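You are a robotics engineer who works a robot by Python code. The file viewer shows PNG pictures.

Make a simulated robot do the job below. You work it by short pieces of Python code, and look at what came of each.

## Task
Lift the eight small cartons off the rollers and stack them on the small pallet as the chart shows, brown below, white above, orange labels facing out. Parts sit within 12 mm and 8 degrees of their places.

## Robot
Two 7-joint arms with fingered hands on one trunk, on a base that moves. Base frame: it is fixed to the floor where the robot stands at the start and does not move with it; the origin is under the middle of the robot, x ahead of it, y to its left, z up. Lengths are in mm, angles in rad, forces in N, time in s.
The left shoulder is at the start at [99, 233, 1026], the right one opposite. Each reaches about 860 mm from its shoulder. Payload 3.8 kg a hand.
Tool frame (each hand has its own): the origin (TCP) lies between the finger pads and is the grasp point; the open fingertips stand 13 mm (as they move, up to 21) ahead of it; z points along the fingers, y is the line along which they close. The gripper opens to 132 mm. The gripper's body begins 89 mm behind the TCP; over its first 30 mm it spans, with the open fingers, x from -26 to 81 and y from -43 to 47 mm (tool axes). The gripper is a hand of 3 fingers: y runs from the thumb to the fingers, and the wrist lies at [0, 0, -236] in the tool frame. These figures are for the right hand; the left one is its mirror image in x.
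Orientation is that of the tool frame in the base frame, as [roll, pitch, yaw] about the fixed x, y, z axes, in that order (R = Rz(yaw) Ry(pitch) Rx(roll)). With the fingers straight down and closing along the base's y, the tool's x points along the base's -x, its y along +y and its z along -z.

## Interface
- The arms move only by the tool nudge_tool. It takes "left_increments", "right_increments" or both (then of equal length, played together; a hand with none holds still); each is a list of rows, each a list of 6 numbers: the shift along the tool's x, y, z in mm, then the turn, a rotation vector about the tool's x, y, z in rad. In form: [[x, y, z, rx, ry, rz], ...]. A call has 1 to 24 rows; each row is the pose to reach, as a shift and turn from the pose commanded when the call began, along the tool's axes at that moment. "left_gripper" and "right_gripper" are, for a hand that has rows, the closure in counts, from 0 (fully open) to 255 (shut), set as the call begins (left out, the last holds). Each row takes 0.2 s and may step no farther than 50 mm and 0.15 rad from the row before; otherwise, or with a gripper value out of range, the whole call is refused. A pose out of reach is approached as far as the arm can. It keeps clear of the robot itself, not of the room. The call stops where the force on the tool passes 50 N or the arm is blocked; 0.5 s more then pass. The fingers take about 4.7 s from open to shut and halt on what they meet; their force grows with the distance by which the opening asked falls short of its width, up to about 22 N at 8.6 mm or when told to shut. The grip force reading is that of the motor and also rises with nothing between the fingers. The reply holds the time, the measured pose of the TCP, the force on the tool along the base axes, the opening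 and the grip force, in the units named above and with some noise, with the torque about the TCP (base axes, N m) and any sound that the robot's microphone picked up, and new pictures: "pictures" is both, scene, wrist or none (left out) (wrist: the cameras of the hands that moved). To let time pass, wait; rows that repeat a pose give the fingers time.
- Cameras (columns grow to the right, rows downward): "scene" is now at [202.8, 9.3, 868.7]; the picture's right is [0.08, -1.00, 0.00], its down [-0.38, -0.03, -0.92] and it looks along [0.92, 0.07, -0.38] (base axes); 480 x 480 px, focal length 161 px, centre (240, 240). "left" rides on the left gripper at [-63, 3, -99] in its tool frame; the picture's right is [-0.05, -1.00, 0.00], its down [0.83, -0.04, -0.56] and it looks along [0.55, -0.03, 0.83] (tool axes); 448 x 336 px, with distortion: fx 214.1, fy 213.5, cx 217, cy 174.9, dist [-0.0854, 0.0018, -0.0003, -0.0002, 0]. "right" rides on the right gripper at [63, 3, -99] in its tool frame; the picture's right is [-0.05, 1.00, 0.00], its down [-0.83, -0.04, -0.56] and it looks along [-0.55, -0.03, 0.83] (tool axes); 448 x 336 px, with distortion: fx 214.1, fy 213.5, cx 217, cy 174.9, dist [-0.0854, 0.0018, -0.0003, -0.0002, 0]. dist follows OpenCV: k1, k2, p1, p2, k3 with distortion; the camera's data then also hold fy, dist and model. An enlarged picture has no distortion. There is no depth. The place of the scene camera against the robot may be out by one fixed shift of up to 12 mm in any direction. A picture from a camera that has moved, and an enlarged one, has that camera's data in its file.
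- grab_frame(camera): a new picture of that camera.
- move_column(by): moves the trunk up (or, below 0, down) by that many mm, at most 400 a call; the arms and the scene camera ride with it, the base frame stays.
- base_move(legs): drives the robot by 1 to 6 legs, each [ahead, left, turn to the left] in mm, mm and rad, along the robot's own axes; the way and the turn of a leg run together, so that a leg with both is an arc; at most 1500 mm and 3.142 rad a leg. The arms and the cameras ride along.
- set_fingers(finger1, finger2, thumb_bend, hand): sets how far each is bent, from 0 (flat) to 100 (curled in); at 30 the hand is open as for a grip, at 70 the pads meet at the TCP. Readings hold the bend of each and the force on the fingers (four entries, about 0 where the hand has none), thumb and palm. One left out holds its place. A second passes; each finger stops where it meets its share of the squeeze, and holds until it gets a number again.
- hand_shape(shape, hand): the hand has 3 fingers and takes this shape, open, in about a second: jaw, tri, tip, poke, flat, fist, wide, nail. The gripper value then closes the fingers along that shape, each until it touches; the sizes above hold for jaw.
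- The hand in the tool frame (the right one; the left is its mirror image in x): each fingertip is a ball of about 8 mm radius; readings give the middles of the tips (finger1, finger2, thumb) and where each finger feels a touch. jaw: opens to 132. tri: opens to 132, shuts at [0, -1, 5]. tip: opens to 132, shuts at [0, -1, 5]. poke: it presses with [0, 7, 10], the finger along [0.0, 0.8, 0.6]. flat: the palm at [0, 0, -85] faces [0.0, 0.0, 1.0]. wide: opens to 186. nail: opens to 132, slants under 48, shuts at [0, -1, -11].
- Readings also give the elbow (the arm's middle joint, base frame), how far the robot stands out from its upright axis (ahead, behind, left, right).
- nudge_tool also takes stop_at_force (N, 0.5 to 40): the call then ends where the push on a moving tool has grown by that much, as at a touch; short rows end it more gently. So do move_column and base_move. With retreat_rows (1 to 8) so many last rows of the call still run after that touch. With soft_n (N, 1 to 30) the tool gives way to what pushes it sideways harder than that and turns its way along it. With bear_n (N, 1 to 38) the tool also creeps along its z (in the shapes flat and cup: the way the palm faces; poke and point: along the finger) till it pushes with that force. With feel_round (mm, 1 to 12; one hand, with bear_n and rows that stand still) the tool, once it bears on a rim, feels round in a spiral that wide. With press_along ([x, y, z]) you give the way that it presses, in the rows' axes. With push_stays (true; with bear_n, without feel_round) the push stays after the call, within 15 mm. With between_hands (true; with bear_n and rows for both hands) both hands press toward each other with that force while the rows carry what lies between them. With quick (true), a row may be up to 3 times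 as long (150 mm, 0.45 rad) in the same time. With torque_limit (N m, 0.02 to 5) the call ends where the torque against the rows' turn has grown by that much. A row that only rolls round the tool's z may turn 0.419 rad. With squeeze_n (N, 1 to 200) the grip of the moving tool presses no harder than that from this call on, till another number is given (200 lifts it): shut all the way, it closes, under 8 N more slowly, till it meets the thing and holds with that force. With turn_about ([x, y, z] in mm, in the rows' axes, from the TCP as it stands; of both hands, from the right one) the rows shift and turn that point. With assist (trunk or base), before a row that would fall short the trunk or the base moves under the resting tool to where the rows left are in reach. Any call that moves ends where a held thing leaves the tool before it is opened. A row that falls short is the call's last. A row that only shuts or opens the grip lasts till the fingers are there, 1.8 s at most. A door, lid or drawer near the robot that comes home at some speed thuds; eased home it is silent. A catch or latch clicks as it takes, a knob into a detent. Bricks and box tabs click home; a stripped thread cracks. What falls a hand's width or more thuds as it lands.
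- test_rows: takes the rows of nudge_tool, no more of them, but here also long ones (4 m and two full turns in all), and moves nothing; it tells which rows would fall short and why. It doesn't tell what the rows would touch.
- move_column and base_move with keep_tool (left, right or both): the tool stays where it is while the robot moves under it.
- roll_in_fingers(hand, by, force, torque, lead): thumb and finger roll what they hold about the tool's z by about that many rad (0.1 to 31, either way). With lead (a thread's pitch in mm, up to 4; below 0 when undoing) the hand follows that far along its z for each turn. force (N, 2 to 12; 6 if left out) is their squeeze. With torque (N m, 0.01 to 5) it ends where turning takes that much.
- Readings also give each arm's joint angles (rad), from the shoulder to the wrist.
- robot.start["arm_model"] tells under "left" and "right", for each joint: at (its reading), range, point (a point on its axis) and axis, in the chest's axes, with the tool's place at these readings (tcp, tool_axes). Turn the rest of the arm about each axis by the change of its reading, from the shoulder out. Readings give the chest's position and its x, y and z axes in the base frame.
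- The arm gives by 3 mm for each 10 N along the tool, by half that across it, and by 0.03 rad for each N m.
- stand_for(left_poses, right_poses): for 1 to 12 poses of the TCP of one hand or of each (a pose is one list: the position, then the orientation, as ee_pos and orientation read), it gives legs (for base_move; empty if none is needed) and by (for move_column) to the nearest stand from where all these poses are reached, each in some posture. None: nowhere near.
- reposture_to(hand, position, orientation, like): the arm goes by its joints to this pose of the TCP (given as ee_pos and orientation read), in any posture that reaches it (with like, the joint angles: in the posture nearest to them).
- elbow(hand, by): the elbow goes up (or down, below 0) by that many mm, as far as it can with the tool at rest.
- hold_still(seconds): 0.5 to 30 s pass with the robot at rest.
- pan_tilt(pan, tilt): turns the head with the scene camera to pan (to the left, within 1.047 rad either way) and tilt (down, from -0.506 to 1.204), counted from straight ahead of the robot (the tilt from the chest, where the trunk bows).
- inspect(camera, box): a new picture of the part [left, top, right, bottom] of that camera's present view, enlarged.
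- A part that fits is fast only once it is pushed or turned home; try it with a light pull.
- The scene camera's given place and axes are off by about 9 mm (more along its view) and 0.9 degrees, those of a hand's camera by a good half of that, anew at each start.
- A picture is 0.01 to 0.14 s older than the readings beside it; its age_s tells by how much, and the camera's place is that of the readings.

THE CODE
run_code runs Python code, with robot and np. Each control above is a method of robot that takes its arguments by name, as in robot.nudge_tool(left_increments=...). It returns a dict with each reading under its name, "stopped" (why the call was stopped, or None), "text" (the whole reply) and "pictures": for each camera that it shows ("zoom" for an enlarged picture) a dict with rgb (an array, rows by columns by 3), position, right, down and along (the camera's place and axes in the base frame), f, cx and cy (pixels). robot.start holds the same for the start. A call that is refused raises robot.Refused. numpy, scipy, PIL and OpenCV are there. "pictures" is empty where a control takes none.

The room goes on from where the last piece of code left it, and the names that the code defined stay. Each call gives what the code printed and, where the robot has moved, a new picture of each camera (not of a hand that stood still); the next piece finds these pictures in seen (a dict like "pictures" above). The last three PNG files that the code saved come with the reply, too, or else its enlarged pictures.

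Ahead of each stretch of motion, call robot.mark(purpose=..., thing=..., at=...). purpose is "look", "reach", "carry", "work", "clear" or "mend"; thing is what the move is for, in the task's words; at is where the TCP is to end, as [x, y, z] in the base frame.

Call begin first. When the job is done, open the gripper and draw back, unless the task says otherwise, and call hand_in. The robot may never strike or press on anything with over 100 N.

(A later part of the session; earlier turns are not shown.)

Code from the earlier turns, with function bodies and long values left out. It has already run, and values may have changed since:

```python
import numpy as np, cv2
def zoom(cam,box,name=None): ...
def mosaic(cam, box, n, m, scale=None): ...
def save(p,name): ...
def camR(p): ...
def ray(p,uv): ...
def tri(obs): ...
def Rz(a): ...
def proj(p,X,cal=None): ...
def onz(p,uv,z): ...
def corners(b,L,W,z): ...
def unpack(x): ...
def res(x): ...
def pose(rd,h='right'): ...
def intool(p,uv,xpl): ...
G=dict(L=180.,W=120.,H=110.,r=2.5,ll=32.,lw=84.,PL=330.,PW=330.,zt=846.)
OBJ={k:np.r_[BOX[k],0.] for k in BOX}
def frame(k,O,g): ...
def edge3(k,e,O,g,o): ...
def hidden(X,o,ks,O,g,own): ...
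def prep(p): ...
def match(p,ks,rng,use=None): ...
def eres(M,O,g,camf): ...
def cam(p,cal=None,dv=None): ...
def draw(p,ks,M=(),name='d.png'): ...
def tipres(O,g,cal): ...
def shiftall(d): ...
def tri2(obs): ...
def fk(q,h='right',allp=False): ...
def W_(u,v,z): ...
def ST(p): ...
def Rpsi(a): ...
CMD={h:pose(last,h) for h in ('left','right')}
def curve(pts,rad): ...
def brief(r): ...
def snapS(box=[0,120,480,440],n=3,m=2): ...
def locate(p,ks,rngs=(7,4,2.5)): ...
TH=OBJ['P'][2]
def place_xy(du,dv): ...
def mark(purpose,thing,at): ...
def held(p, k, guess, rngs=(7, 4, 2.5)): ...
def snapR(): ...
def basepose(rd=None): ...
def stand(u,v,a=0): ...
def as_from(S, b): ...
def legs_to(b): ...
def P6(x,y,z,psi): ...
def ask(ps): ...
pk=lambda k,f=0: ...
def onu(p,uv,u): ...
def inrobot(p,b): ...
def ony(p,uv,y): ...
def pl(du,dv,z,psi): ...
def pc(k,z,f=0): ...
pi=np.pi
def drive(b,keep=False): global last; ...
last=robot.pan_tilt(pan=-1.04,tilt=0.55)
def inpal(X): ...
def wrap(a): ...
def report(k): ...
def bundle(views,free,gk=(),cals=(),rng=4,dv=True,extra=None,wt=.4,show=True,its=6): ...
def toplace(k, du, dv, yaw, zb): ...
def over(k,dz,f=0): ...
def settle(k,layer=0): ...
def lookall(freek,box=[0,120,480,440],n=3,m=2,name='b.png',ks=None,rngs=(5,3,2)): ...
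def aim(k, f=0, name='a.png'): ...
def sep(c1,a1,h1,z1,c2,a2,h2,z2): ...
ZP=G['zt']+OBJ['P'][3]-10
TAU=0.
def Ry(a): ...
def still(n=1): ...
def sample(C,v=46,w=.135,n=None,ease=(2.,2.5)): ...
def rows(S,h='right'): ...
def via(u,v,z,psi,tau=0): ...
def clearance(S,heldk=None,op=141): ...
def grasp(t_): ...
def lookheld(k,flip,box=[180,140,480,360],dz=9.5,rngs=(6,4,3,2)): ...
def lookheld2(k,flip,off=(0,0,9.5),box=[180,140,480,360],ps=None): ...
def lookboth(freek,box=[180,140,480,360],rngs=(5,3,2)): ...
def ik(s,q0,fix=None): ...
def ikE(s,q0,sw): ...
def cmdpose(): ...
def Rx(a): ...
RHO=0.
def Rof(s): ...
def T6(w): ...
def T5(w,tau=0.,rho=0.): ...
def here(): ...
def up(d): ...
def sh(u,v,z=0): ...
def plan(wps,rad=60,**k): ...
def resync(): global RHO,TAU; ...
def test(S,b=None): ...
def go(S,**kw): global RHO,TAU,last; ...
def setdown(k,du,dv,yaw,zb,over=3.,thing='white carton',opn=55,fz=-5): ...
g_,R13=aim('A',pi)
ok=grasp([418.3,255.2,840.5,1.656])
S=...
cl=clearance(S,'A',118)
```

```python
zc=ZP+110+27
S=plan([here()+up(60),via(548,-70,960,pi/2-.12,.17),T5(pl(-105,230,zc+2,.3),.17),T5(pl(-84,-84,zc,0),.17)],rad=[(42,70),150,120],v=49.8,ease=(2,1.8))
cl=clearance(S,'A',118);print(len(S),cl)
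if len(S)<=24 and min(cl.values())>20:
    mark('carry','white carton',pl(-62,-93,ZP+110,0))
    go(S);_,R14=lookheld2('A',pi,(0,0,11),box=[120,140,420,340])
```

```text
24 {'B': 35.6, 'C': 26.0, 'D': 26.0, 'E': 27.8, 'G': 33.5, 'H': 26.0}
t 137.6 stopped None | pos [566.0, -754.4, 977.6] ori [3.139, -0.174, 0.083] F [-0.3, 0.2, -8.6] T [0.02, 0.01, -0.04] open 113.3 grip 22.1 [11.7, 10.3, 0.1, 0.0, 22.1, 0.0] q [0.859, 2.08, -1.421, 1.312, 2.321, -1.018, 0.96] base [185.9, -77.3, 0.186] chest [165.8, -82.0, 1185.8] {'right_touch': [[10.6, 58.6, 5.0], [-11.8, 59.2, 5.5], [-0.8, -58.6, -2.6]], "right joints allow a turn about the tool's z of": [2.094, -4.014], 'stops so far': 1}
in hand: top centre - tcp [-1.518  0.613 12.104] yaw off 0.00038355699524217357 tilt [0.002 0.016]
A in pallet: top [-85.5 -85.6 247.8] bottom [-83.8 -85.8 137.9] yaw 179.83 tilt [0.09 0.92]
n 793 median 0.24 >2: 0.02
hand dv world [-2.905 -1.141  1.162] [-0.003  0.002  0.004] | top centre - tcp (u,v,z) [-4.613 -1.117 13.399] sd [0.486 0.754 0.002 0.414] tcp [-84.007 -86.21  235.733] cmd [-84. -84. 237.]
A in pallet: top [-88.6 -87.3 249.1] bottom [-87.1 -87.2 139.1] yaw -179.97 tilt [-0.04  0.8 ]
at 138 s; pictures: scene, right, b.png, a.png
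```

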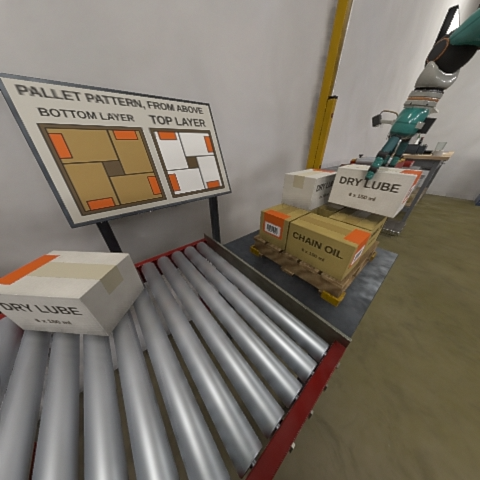

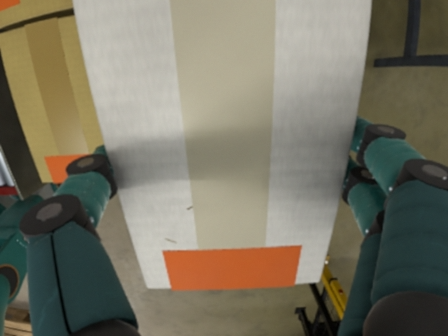

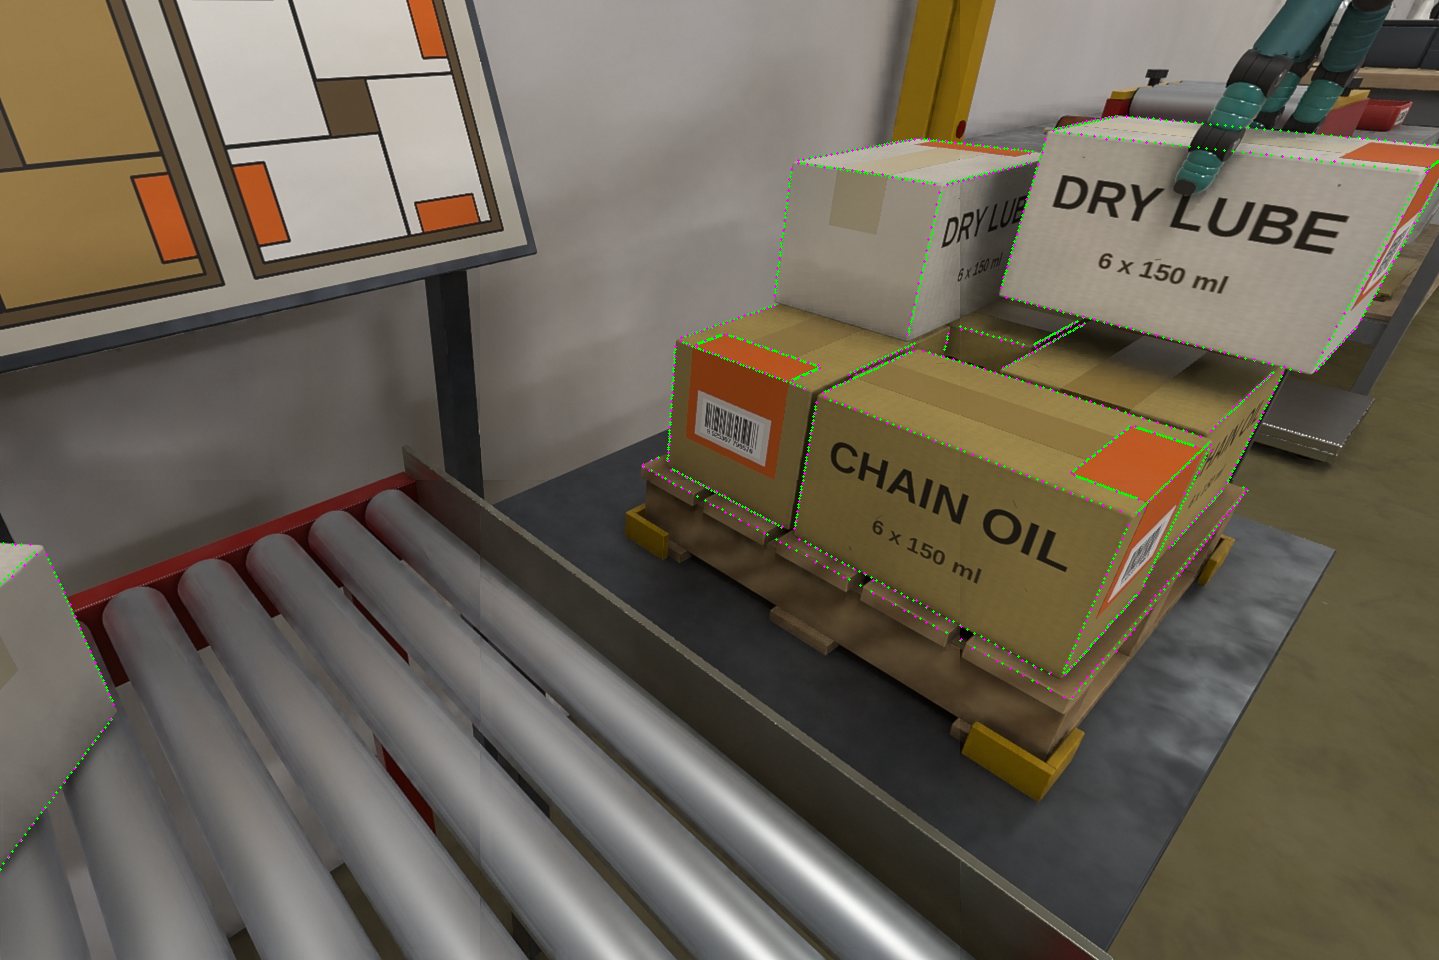

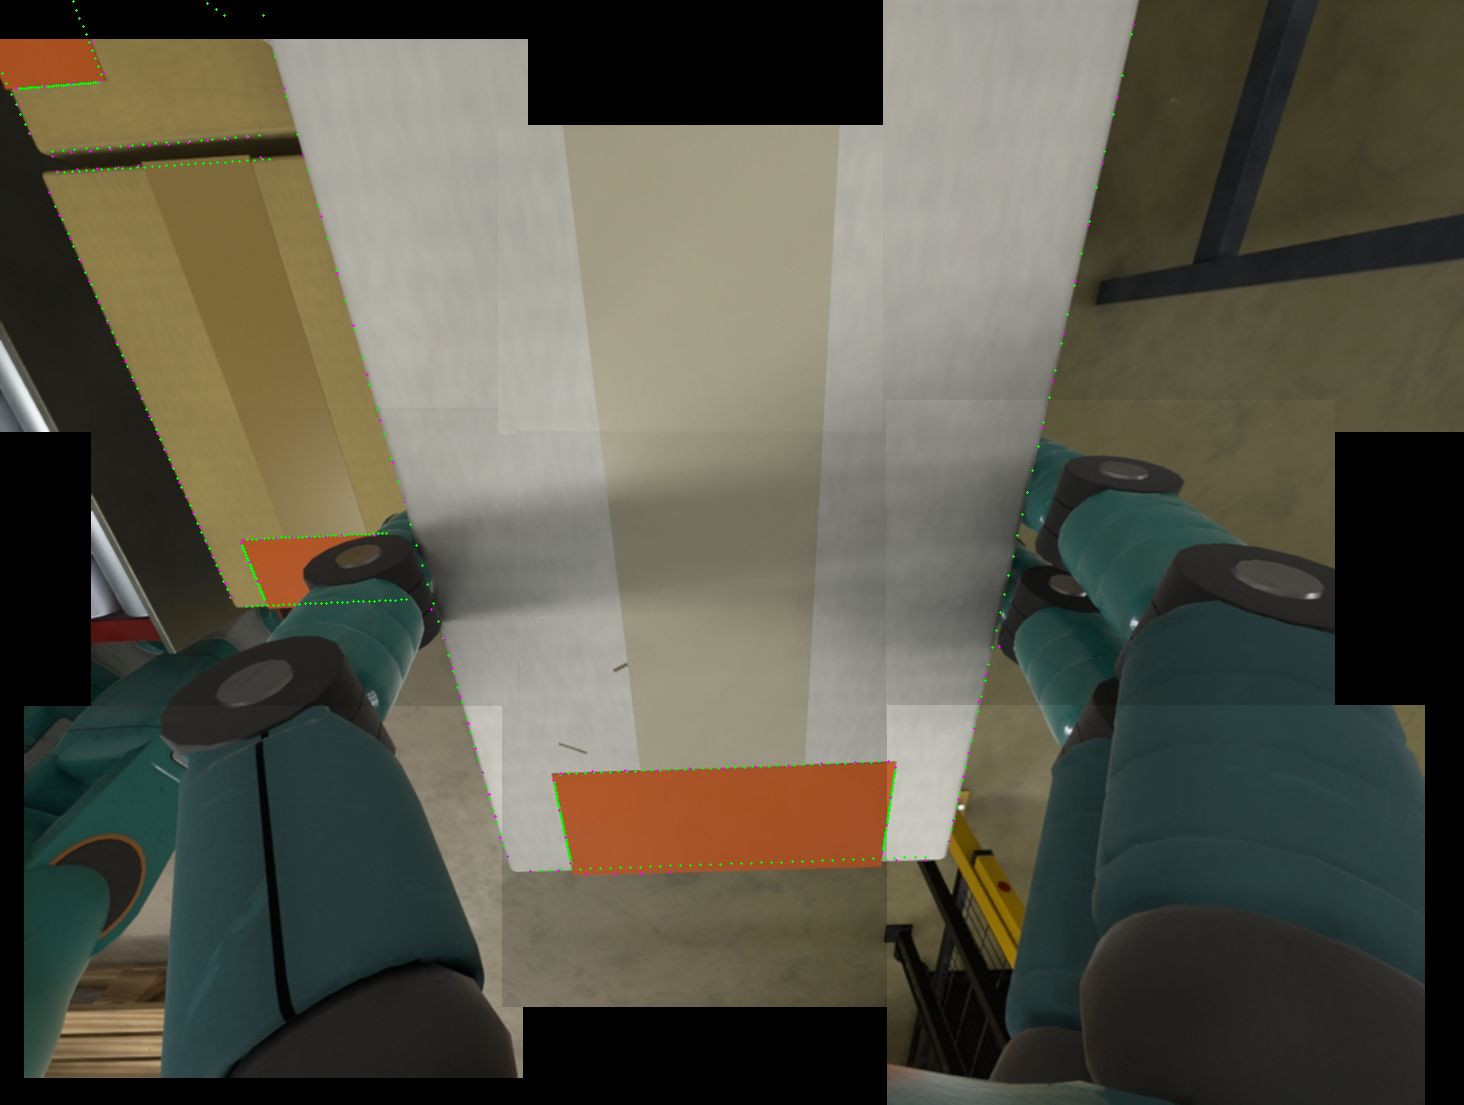

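```python
ok=setdown('A',-61,-92.8,pi,110);print(ok)
if ok:
    tv=lookboth(['A'],box=[120,140,420,340])
    S=plan([here()+up(68),T5(pl(20,150,1016,.25),.17),T5(over('G',62),.17),T5(over('G',34),.17)],rad=[(32,70),150,(60,26)],v=48)
    print(len(S),clearance(S,None,143),test(S[:24]))
    print(test(list(S[::2])+[S[-1],T5(over('G',-12),.17)]))
```

```text
t 139.9 stopped None | pos [591.8, -755.1, 948.3] ori [3.138, -0.174, 0.083] F [1.2, 0.0, -2.7] T [0.03, 0.04, 0.02] open 113.4 grip 22.1 [12.1, 10.1, 0.0, 0.0, 21.9, 0.0] q [0.843, 1.969, -1.412, 1.22, 2.306, -1.0, 0.965] base [185.9, -77.3, 0.186] chest [165.3, -81.5, 1185.9] {'right_touch': [[10.5, 58.6, 5.5], [-11.9, 58.6, 6.7], [0.4, -59.7, -2.1]], "right joints allow a turn about the tool's z of": [1.92, -3.84], 'stops so far': 1}
z expected 948.4684404965435
t 143.1 stopped None | pos [591.1, -755.9, 958.3] ori [3.139, -0.174, 0.083] F [0.7, 0.7, -0.1] T [-0.03, -0.03, -0.01] open 143.3 grip 0.0 [0.0, 0.0, 0.0, 0.0, 0.0, 0.1] q [0.848, 1.981, -1.398, 1.22, 2.297, -1.023, 0.972] base [185.9, -77.3, 0.186] chest [165.1, -79.7, 1185.2] {'left_mean force': [0.21, -0.12, -0.21], 'right_mean force': [0.05, 0.08, -0.82], "right joints allow a turn about the tool's z of": [1.92, -3.84], 'stops so far': 1}
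True
n 753 median 0.22 >2: 0.04
tcp seen [-64.627 -89.795 215.924] read [-59.13  -89.868 216.433] cmd [-57.918 -89.556 204.858]
A in pallet: top [-64.  -89.8 220. ] bottom [-64.  -89.8 110. ] yaw 179.87 tilt []
21 {'A': 9.7, 'E': 37.2, 'G': 23.9, 'chart': 51.4} every row is in reach
every row is in reach
at 143 s; pictures: scene, right, left, b.png, a.png
```

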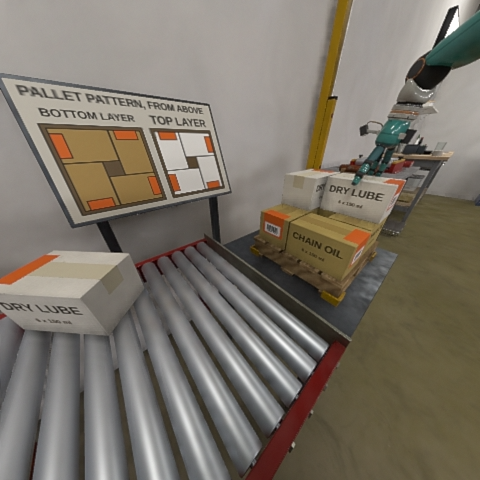

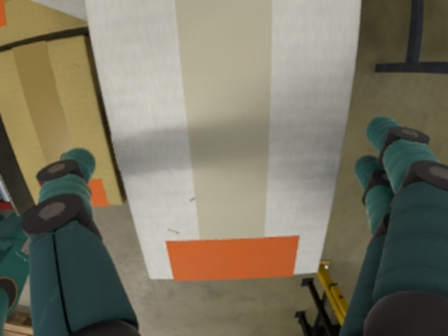

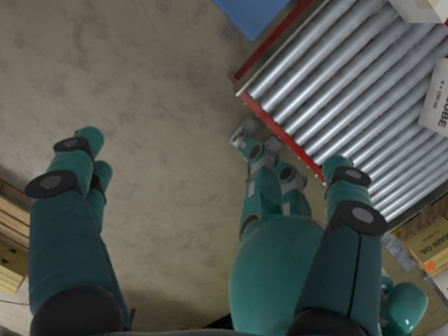

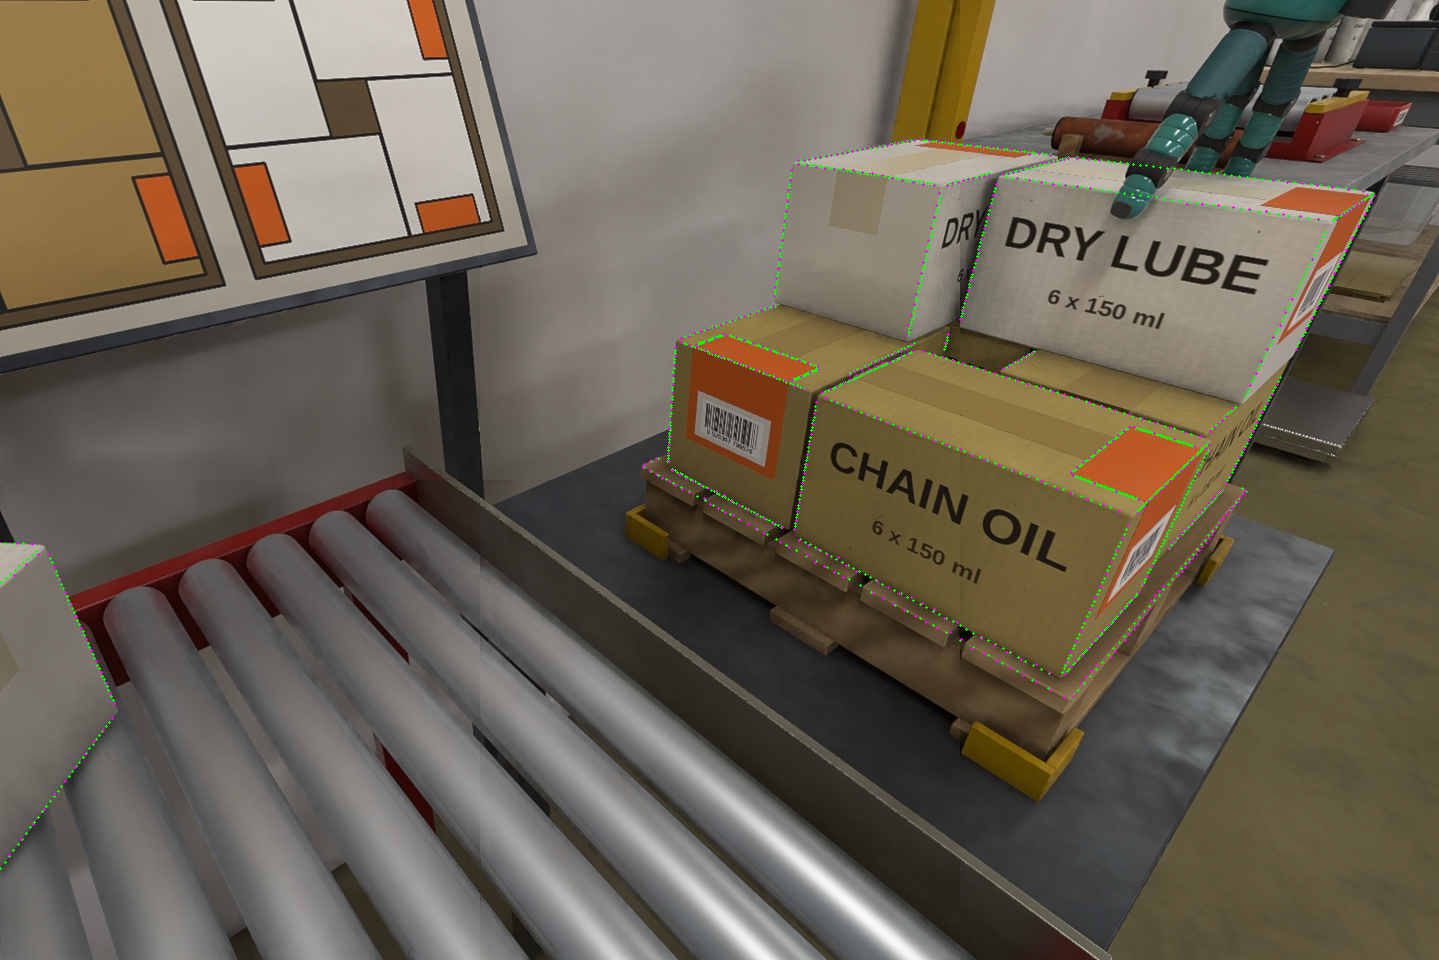

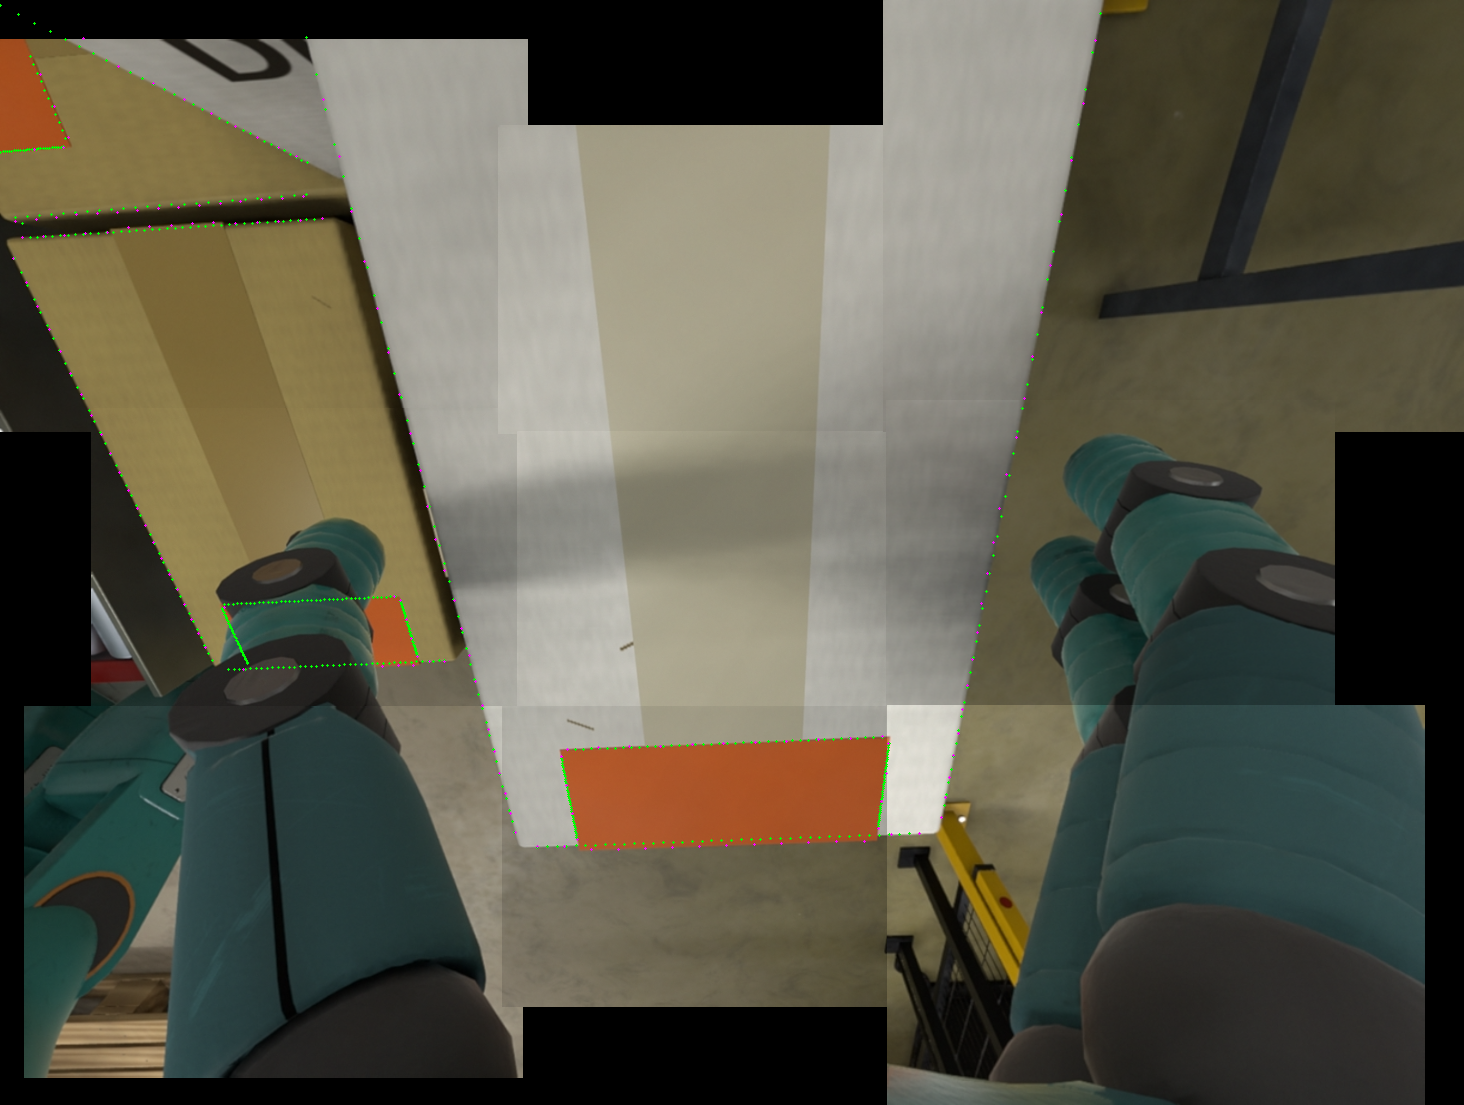

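```python
mark('reach','white carton',over('G',-12))
go(S)
g_,R15=aim('G',0);print(g_,here())
S16=lookall(['A','E'],box=[120,140,420,340],name=None)
```

```text
t 147.8 stopped None | pos [763.6, 15.0, 891.4] ori [3.139, -0.174, 0.886] F [0.1, -0.6, -0.3] T [0.0, 0.01, 0.0] open 143.3 grip 0.1 [0.0, 0.0, 0.0, 0.0, 0.0, 0.1] q [1.461, 0.401, -1.18, 1.002, 1.351, -1.36, 1.742] base [185.9, -77.4, 0.186] chest [165.2, -80.0, 1185.2] {"right joints allow a turn about the tool's z of": [1.222, -4.712], 'stops so far': 1}
n 109 median 0.34 >2: 0.12
hand cam: centre [760.606  17.211 851.712] minus model [-1.268  1.212 -0.958] in tool [-7.049 -3.818 39.048] yaw 0.001062296213793612
[758.881  18.21  846.981   0.887] [761.874  15.999 886.669   0.886   0.17    0.   ]
n 614 median 0.19 >2: 0.0
scene dv world [-0.596 -1.822 -0.134] [ 0.001 -0.001  0.001]
A in pallet: top [-64.1 -89.6 220. ] bottom [-64.1 -89.6 110. ] yaw -179.98 tilt []
E in pallet: top [ 93.2 -59.5 220. ] bottom [ 93.2 -59.5 110. ] yaw -90.52 tilt []
at 148 s; pictures: scene, right, a.png
```

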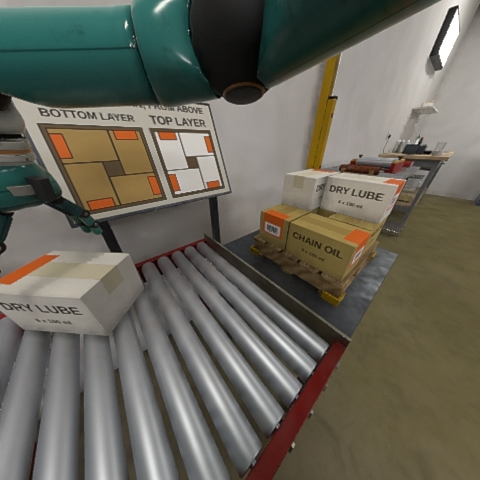

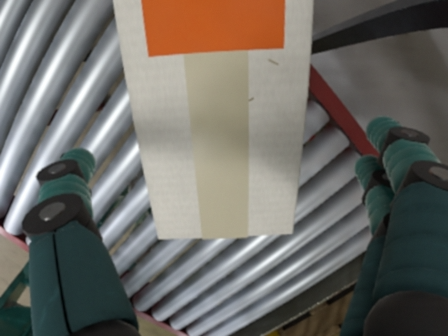

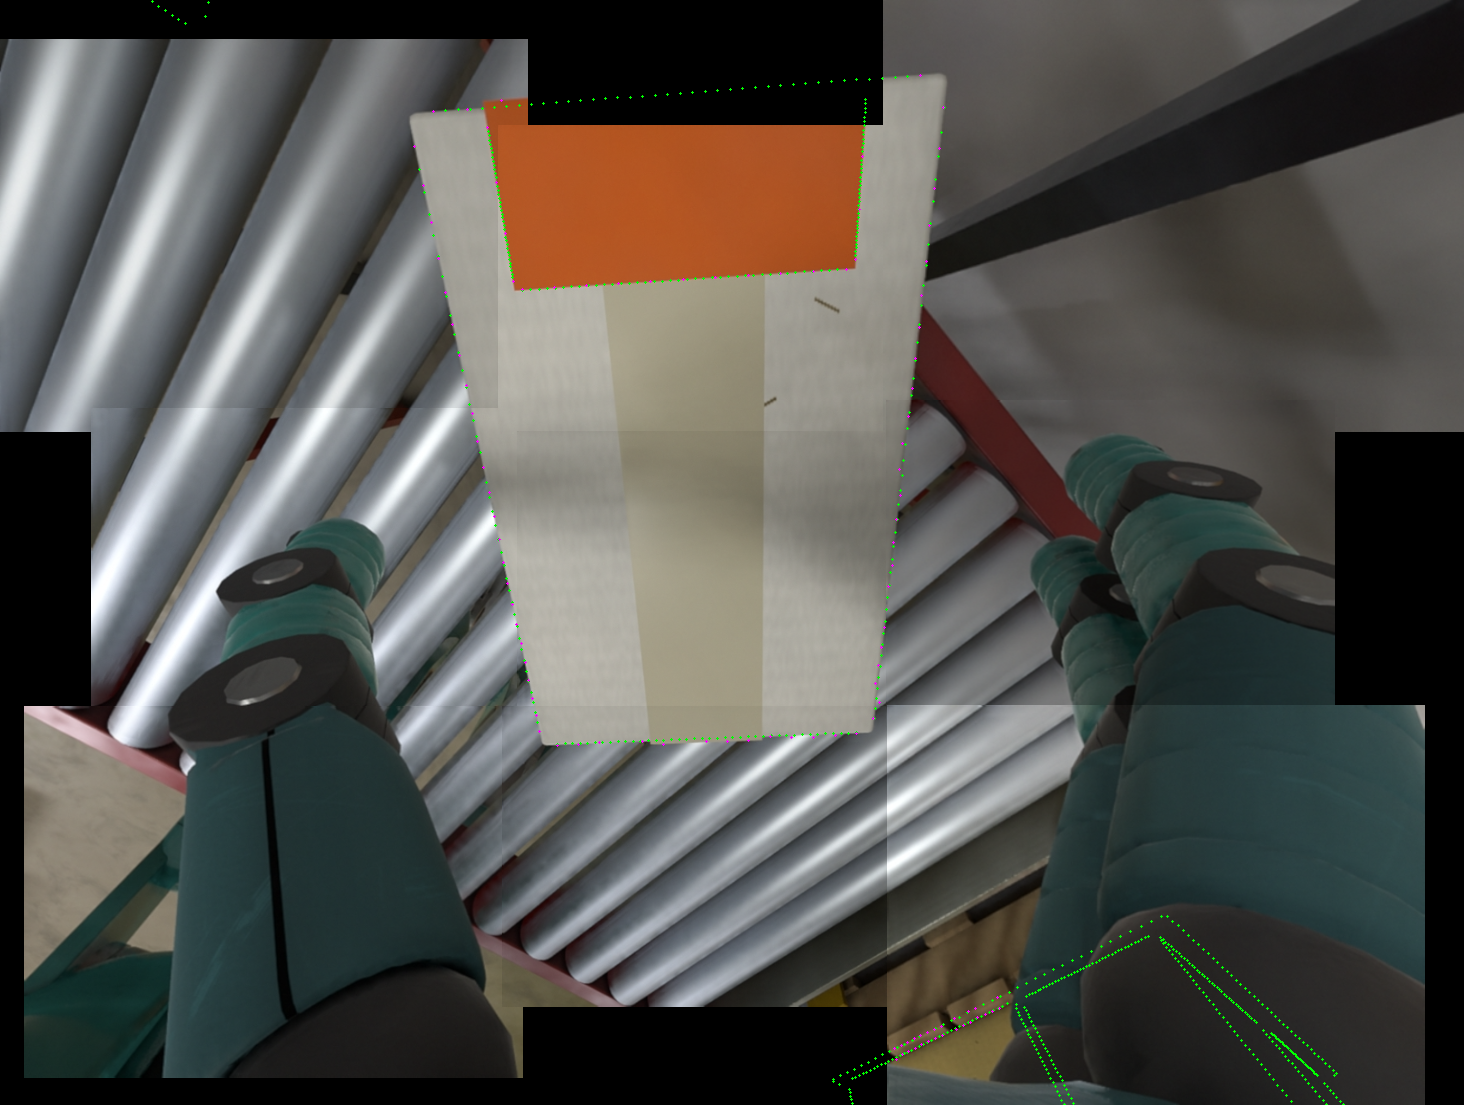

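```python
OBJ['E'][:3]=np.r_[place_xy(93.6,-60),TH-pi/2]
ok=grasp([757.8,18.4,836.5,.887]);print(ok)
if ok and last['right_ee_pos'][2]<845.5:
    S=plan([here()+up(70),T5(pl(-35,270,zc+3,pi/2-.12),.17),T5(pl(-89,83,zc-3,pi/2),.17)],rad=[(45,70),120],v=44)
    cl=clearance(S,'G',118);print(len(S),cl,test(list(S[::2])+[S[-1],T5(pl(-88,62,ZP+104,pi/2),.17)]))
    if min(cl.values())>18:
        mark('carry','white carton',pl(-92,64,ZP+110,0))
        go(S);_,R16=lookheld2('G',0,(0,0,10),box=[150,140,450,340])
```

```text
t 148.9 stopped None | pos [758.1, 17.0, 841.8] ori [3.139, -0.174, 0.886] F [-0.6, -0.5, 0.2] T [-0.03, 0.01, 0.0] open 143.3 grip 0.0 [0.0, 0.1, 0.0, 0.1, 0.0, 0.0] q [1.395, 0.354, -1.199, 0.951, 1.302, -1.288, 1.728] base [185.9, -77.3, 0.186] chest [165.3, -79.9, 1185.2] {"right joints allow a turn about the tool's z of": [1.222, -4.712], 'stops so far': 1}
t 151.2 stopped None | pos [758.4, 18.1, 844.0] ori [-3.141, -0.174, 0.886] F [0.9, -1.0, 1.7] T [0.1, 0.12, 0.03] open 117.2 grip 21.3 [10.4, 9.5, 0.1, 0.0, 18.7, 0.0] q [1.395, 0.354, -1.196, 0.949, 1.306, -1.288, 1.724] base [185.9, -77.3, 0.186] chest [165.2, -80.0, 1185.2] {'left_mean force': [-0.02, -0.06, 0.15], 'right_mean force': [0.32, -0.25, -0.02], 'right_touch': [[10.9, 60.9, 4.4], [-11.9, 60.8, 2.3], [0.3, -57.9, 3.7]], "right joints allow a turn about the tool's z of": [1.222, -4.712], 'stops so far': 1}
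True
18 {'A': 22.5, 'B': 28.1, 'C': 34.4, 'D': 23.0, 'E': 40.9, 'H': 23.0, 'chart': 51.6} every row is in reach
t 156.1 stopped None | pos [546.5, -587.1, 976.4] ori [3.137, -0.168, 1.653] F [0.8, 0.1, -8.3] T [-0.03, 0.04, 0.01] open 116.1 grip 22.1 [10.2, 10.1, 0.1, 0.0, 20.4, 0.0] q [0.815, 2.143, -1.203, 1.773, 2.217, -1.121, -0.162] base [185.9, -77.3, 0.186] chest [165.6, -82.0, 1185.5] {'right_touch': [[11.2, 60.9, 4.9], [-12.7, 60.5, 2.1], [1.0, -58.6, 2.4]], "right joints allow a turn about the tool's z of": [3.491, -2.793], 'stops so far': 1}
in hand: top centre - tcp [0.768 0.962 6.784] yaw off -0.004287865615245412 tilt [-0.01   0.007]
G in pallet: top [-88.2  83.1 241.3] bottom [-87.1  82.3 131.3] yaw 89.52 tilt [-0.59  0.4 ]
n 658 median 0.33 >2: 0.05
hand dv world [-2.15  -0.01   0.297] [0.001 0.002 0.002] | top centre - tcp (u,v,z) [-1.288  1.021  7.597] sd [0.432 0.483 0.002 0.368] tcp [-89.014  82.148 234.533] cmd [-89.  83. 234.]
G in pallet: top [-90.3  83.2 242.1] bottom [-89.2  81.6 132.1] yaw 89.81 tilt [-0.59  0.79]
at 156 s; pictures: scene, right, b.png, a.png
```

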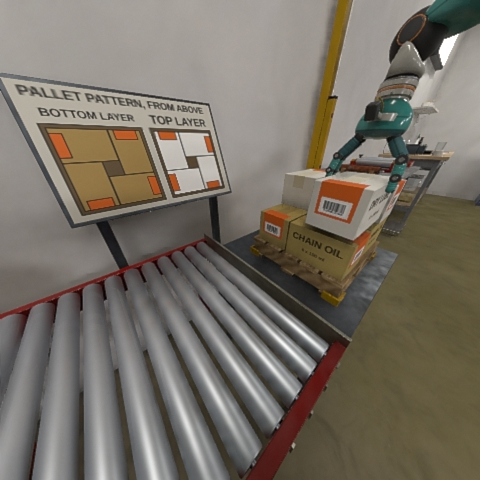

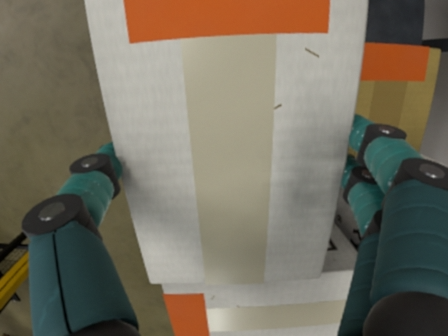

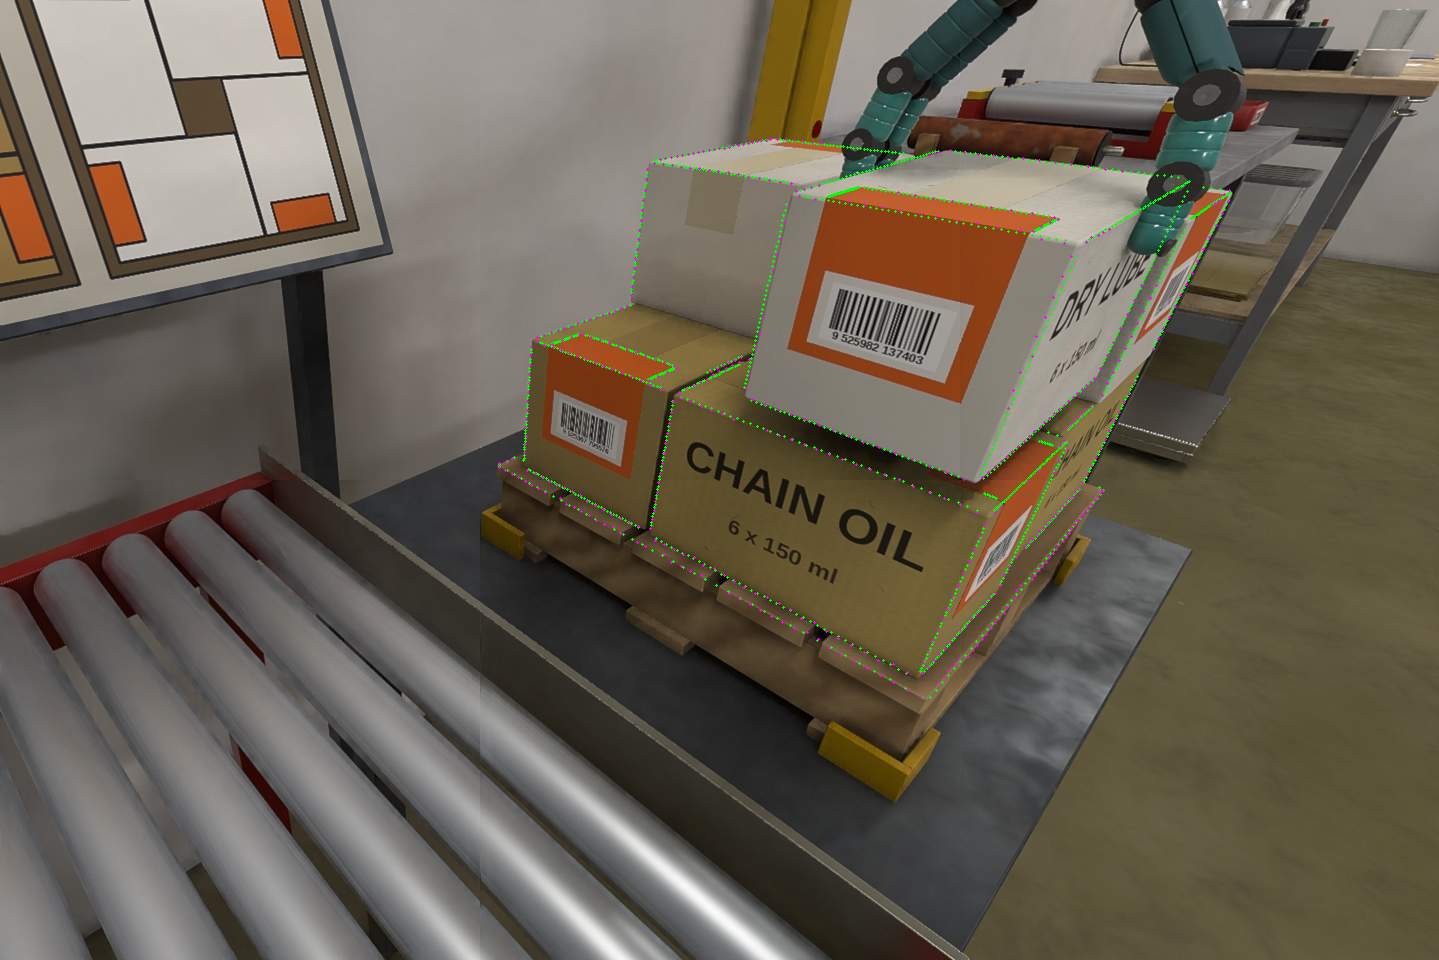

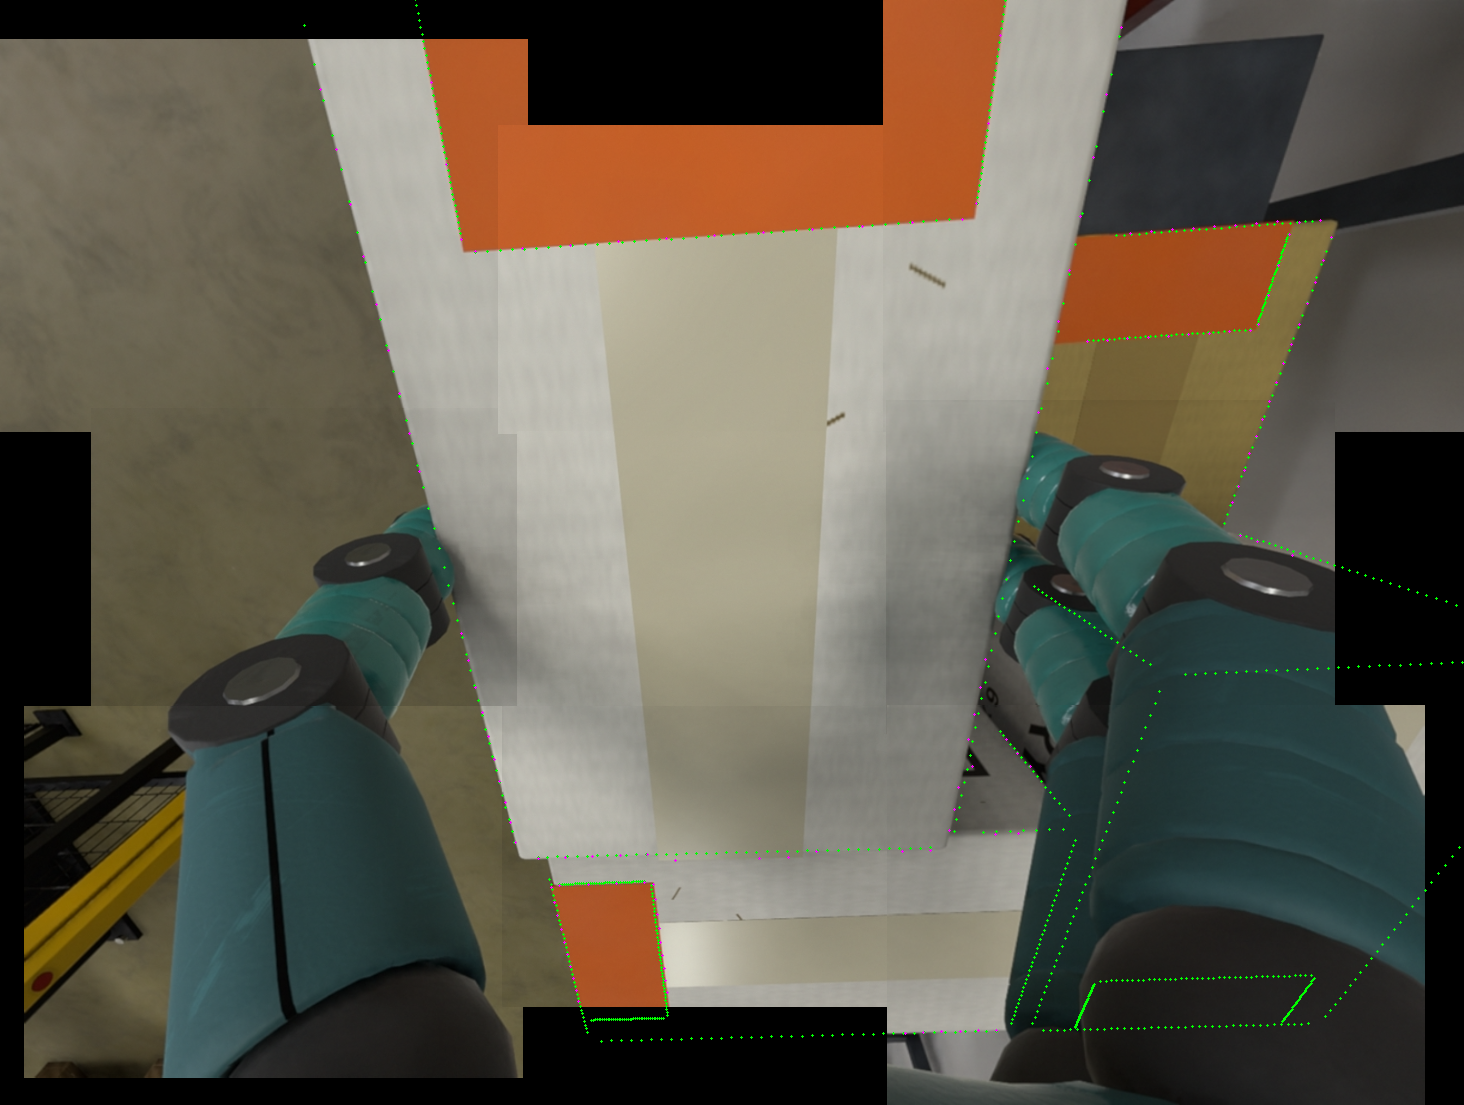

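```python
ok=setdown('G',-92.5,63.3,pi/2,110);print(ok)
if ok:
    tv=lookboth(['G'],box=[150,140,450,340])
    for s_ in [(170,45,.65),(175,25,.7),(175,10,.75)]:
        b=stand(*s_)
        tgt=as_from([T5(over('F',60),.25)+sh(-45,-12)],b)[0]
        S=plan([here()+up(66),T5(pl(40,260,1010,.7),.2),tgt],rad=[(32,70),150],v=48)
        fin=as_from([T5(over('F',30),.25),T5(over('F',-13),.25),T5(over('F',140),.25)],b)
        print(s_,ST(tgt),len(S),clearance(S,None,143),test(list(S)+list(fin)))
```

```text
t 158.1 stopped None | pos [545.0, -604.7, 953.9] ori [3.141, -0.167, 1.652] F [2.0, 0.1, 3.1] T [0.0, 0.18, -0.01] open 115.3 grip 21.7 [10.7, 10.6, 0.1, 0.1, 19.4, 0.0] q [0.789, 2.108, -1.255, 1.717, 2.229, -1.077, -0.23] base [185.9, -77.3, 0.186] chest [164.5, -80.7, 1185.5] {'right_touch': [[10.7, 61.2, 4.4], [-12.1, 60.9, 2.5], [-0.3, -59.0, 2.1]], "right joints allow a turn about the tool's z of": [3.316, -2.793], 'stops so far': 1}
z expected 954.2701040256499
t 161.3 stopped None | pos [543.6, -605.4, 963.8] ori [3.136, -0.174, 1.661] F [0.2, 0.6, 0.7] T [-0.01, 0.0, 0.03] open 143.6 grip 0.0 [0.0, 0.0, 0.1, 0.0, 0.0, 0.0] q [0.798, 2.124, -1.246, 1.714, 2.246, -1.101, -0.25] base [185.9, -77.3, 0.186] chest [164.3, -80.8, 1185.4] {'left_mean force': [-0.13, -0.01, -0.15], 'right_mean force': [-0.02, 0.12, -0.56], "right joints allow a turn about the tool's z of": [3.316, -2.793], 'stops so far': 1}
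True
n 694 median 0.24 >2: 0.03
tcp seen [-97.005  63.781 221.176] read [-93.48   64.166 221.933] cmd [-92.329  64.651 208.854]
G in pallet: top [-95.4  65.9 220. ] bottom [-95.4  65.9 110. ] yaw 89.61 tilt []
(170, 45, 0.65) [ 800.863 -240.923  912.669] 18 {'E': 33.6, 'G': 7.5, 'chart': 9.7} every row is in reach
(175, 25, 0.7) [ 799.866 -252.514  912.669] 18 {'E': 33.5, 'G': 7.5, 'chart': 9.9} every row is in reach
(175, 10, 0.75) [ 800.2   -271.429  912.669] 19 {'E': 33.7, 'G': 7.6, 'chart': 8.9} every row is in reach
at 161 s; pictures: scene, right, left, b.png, a.png
```

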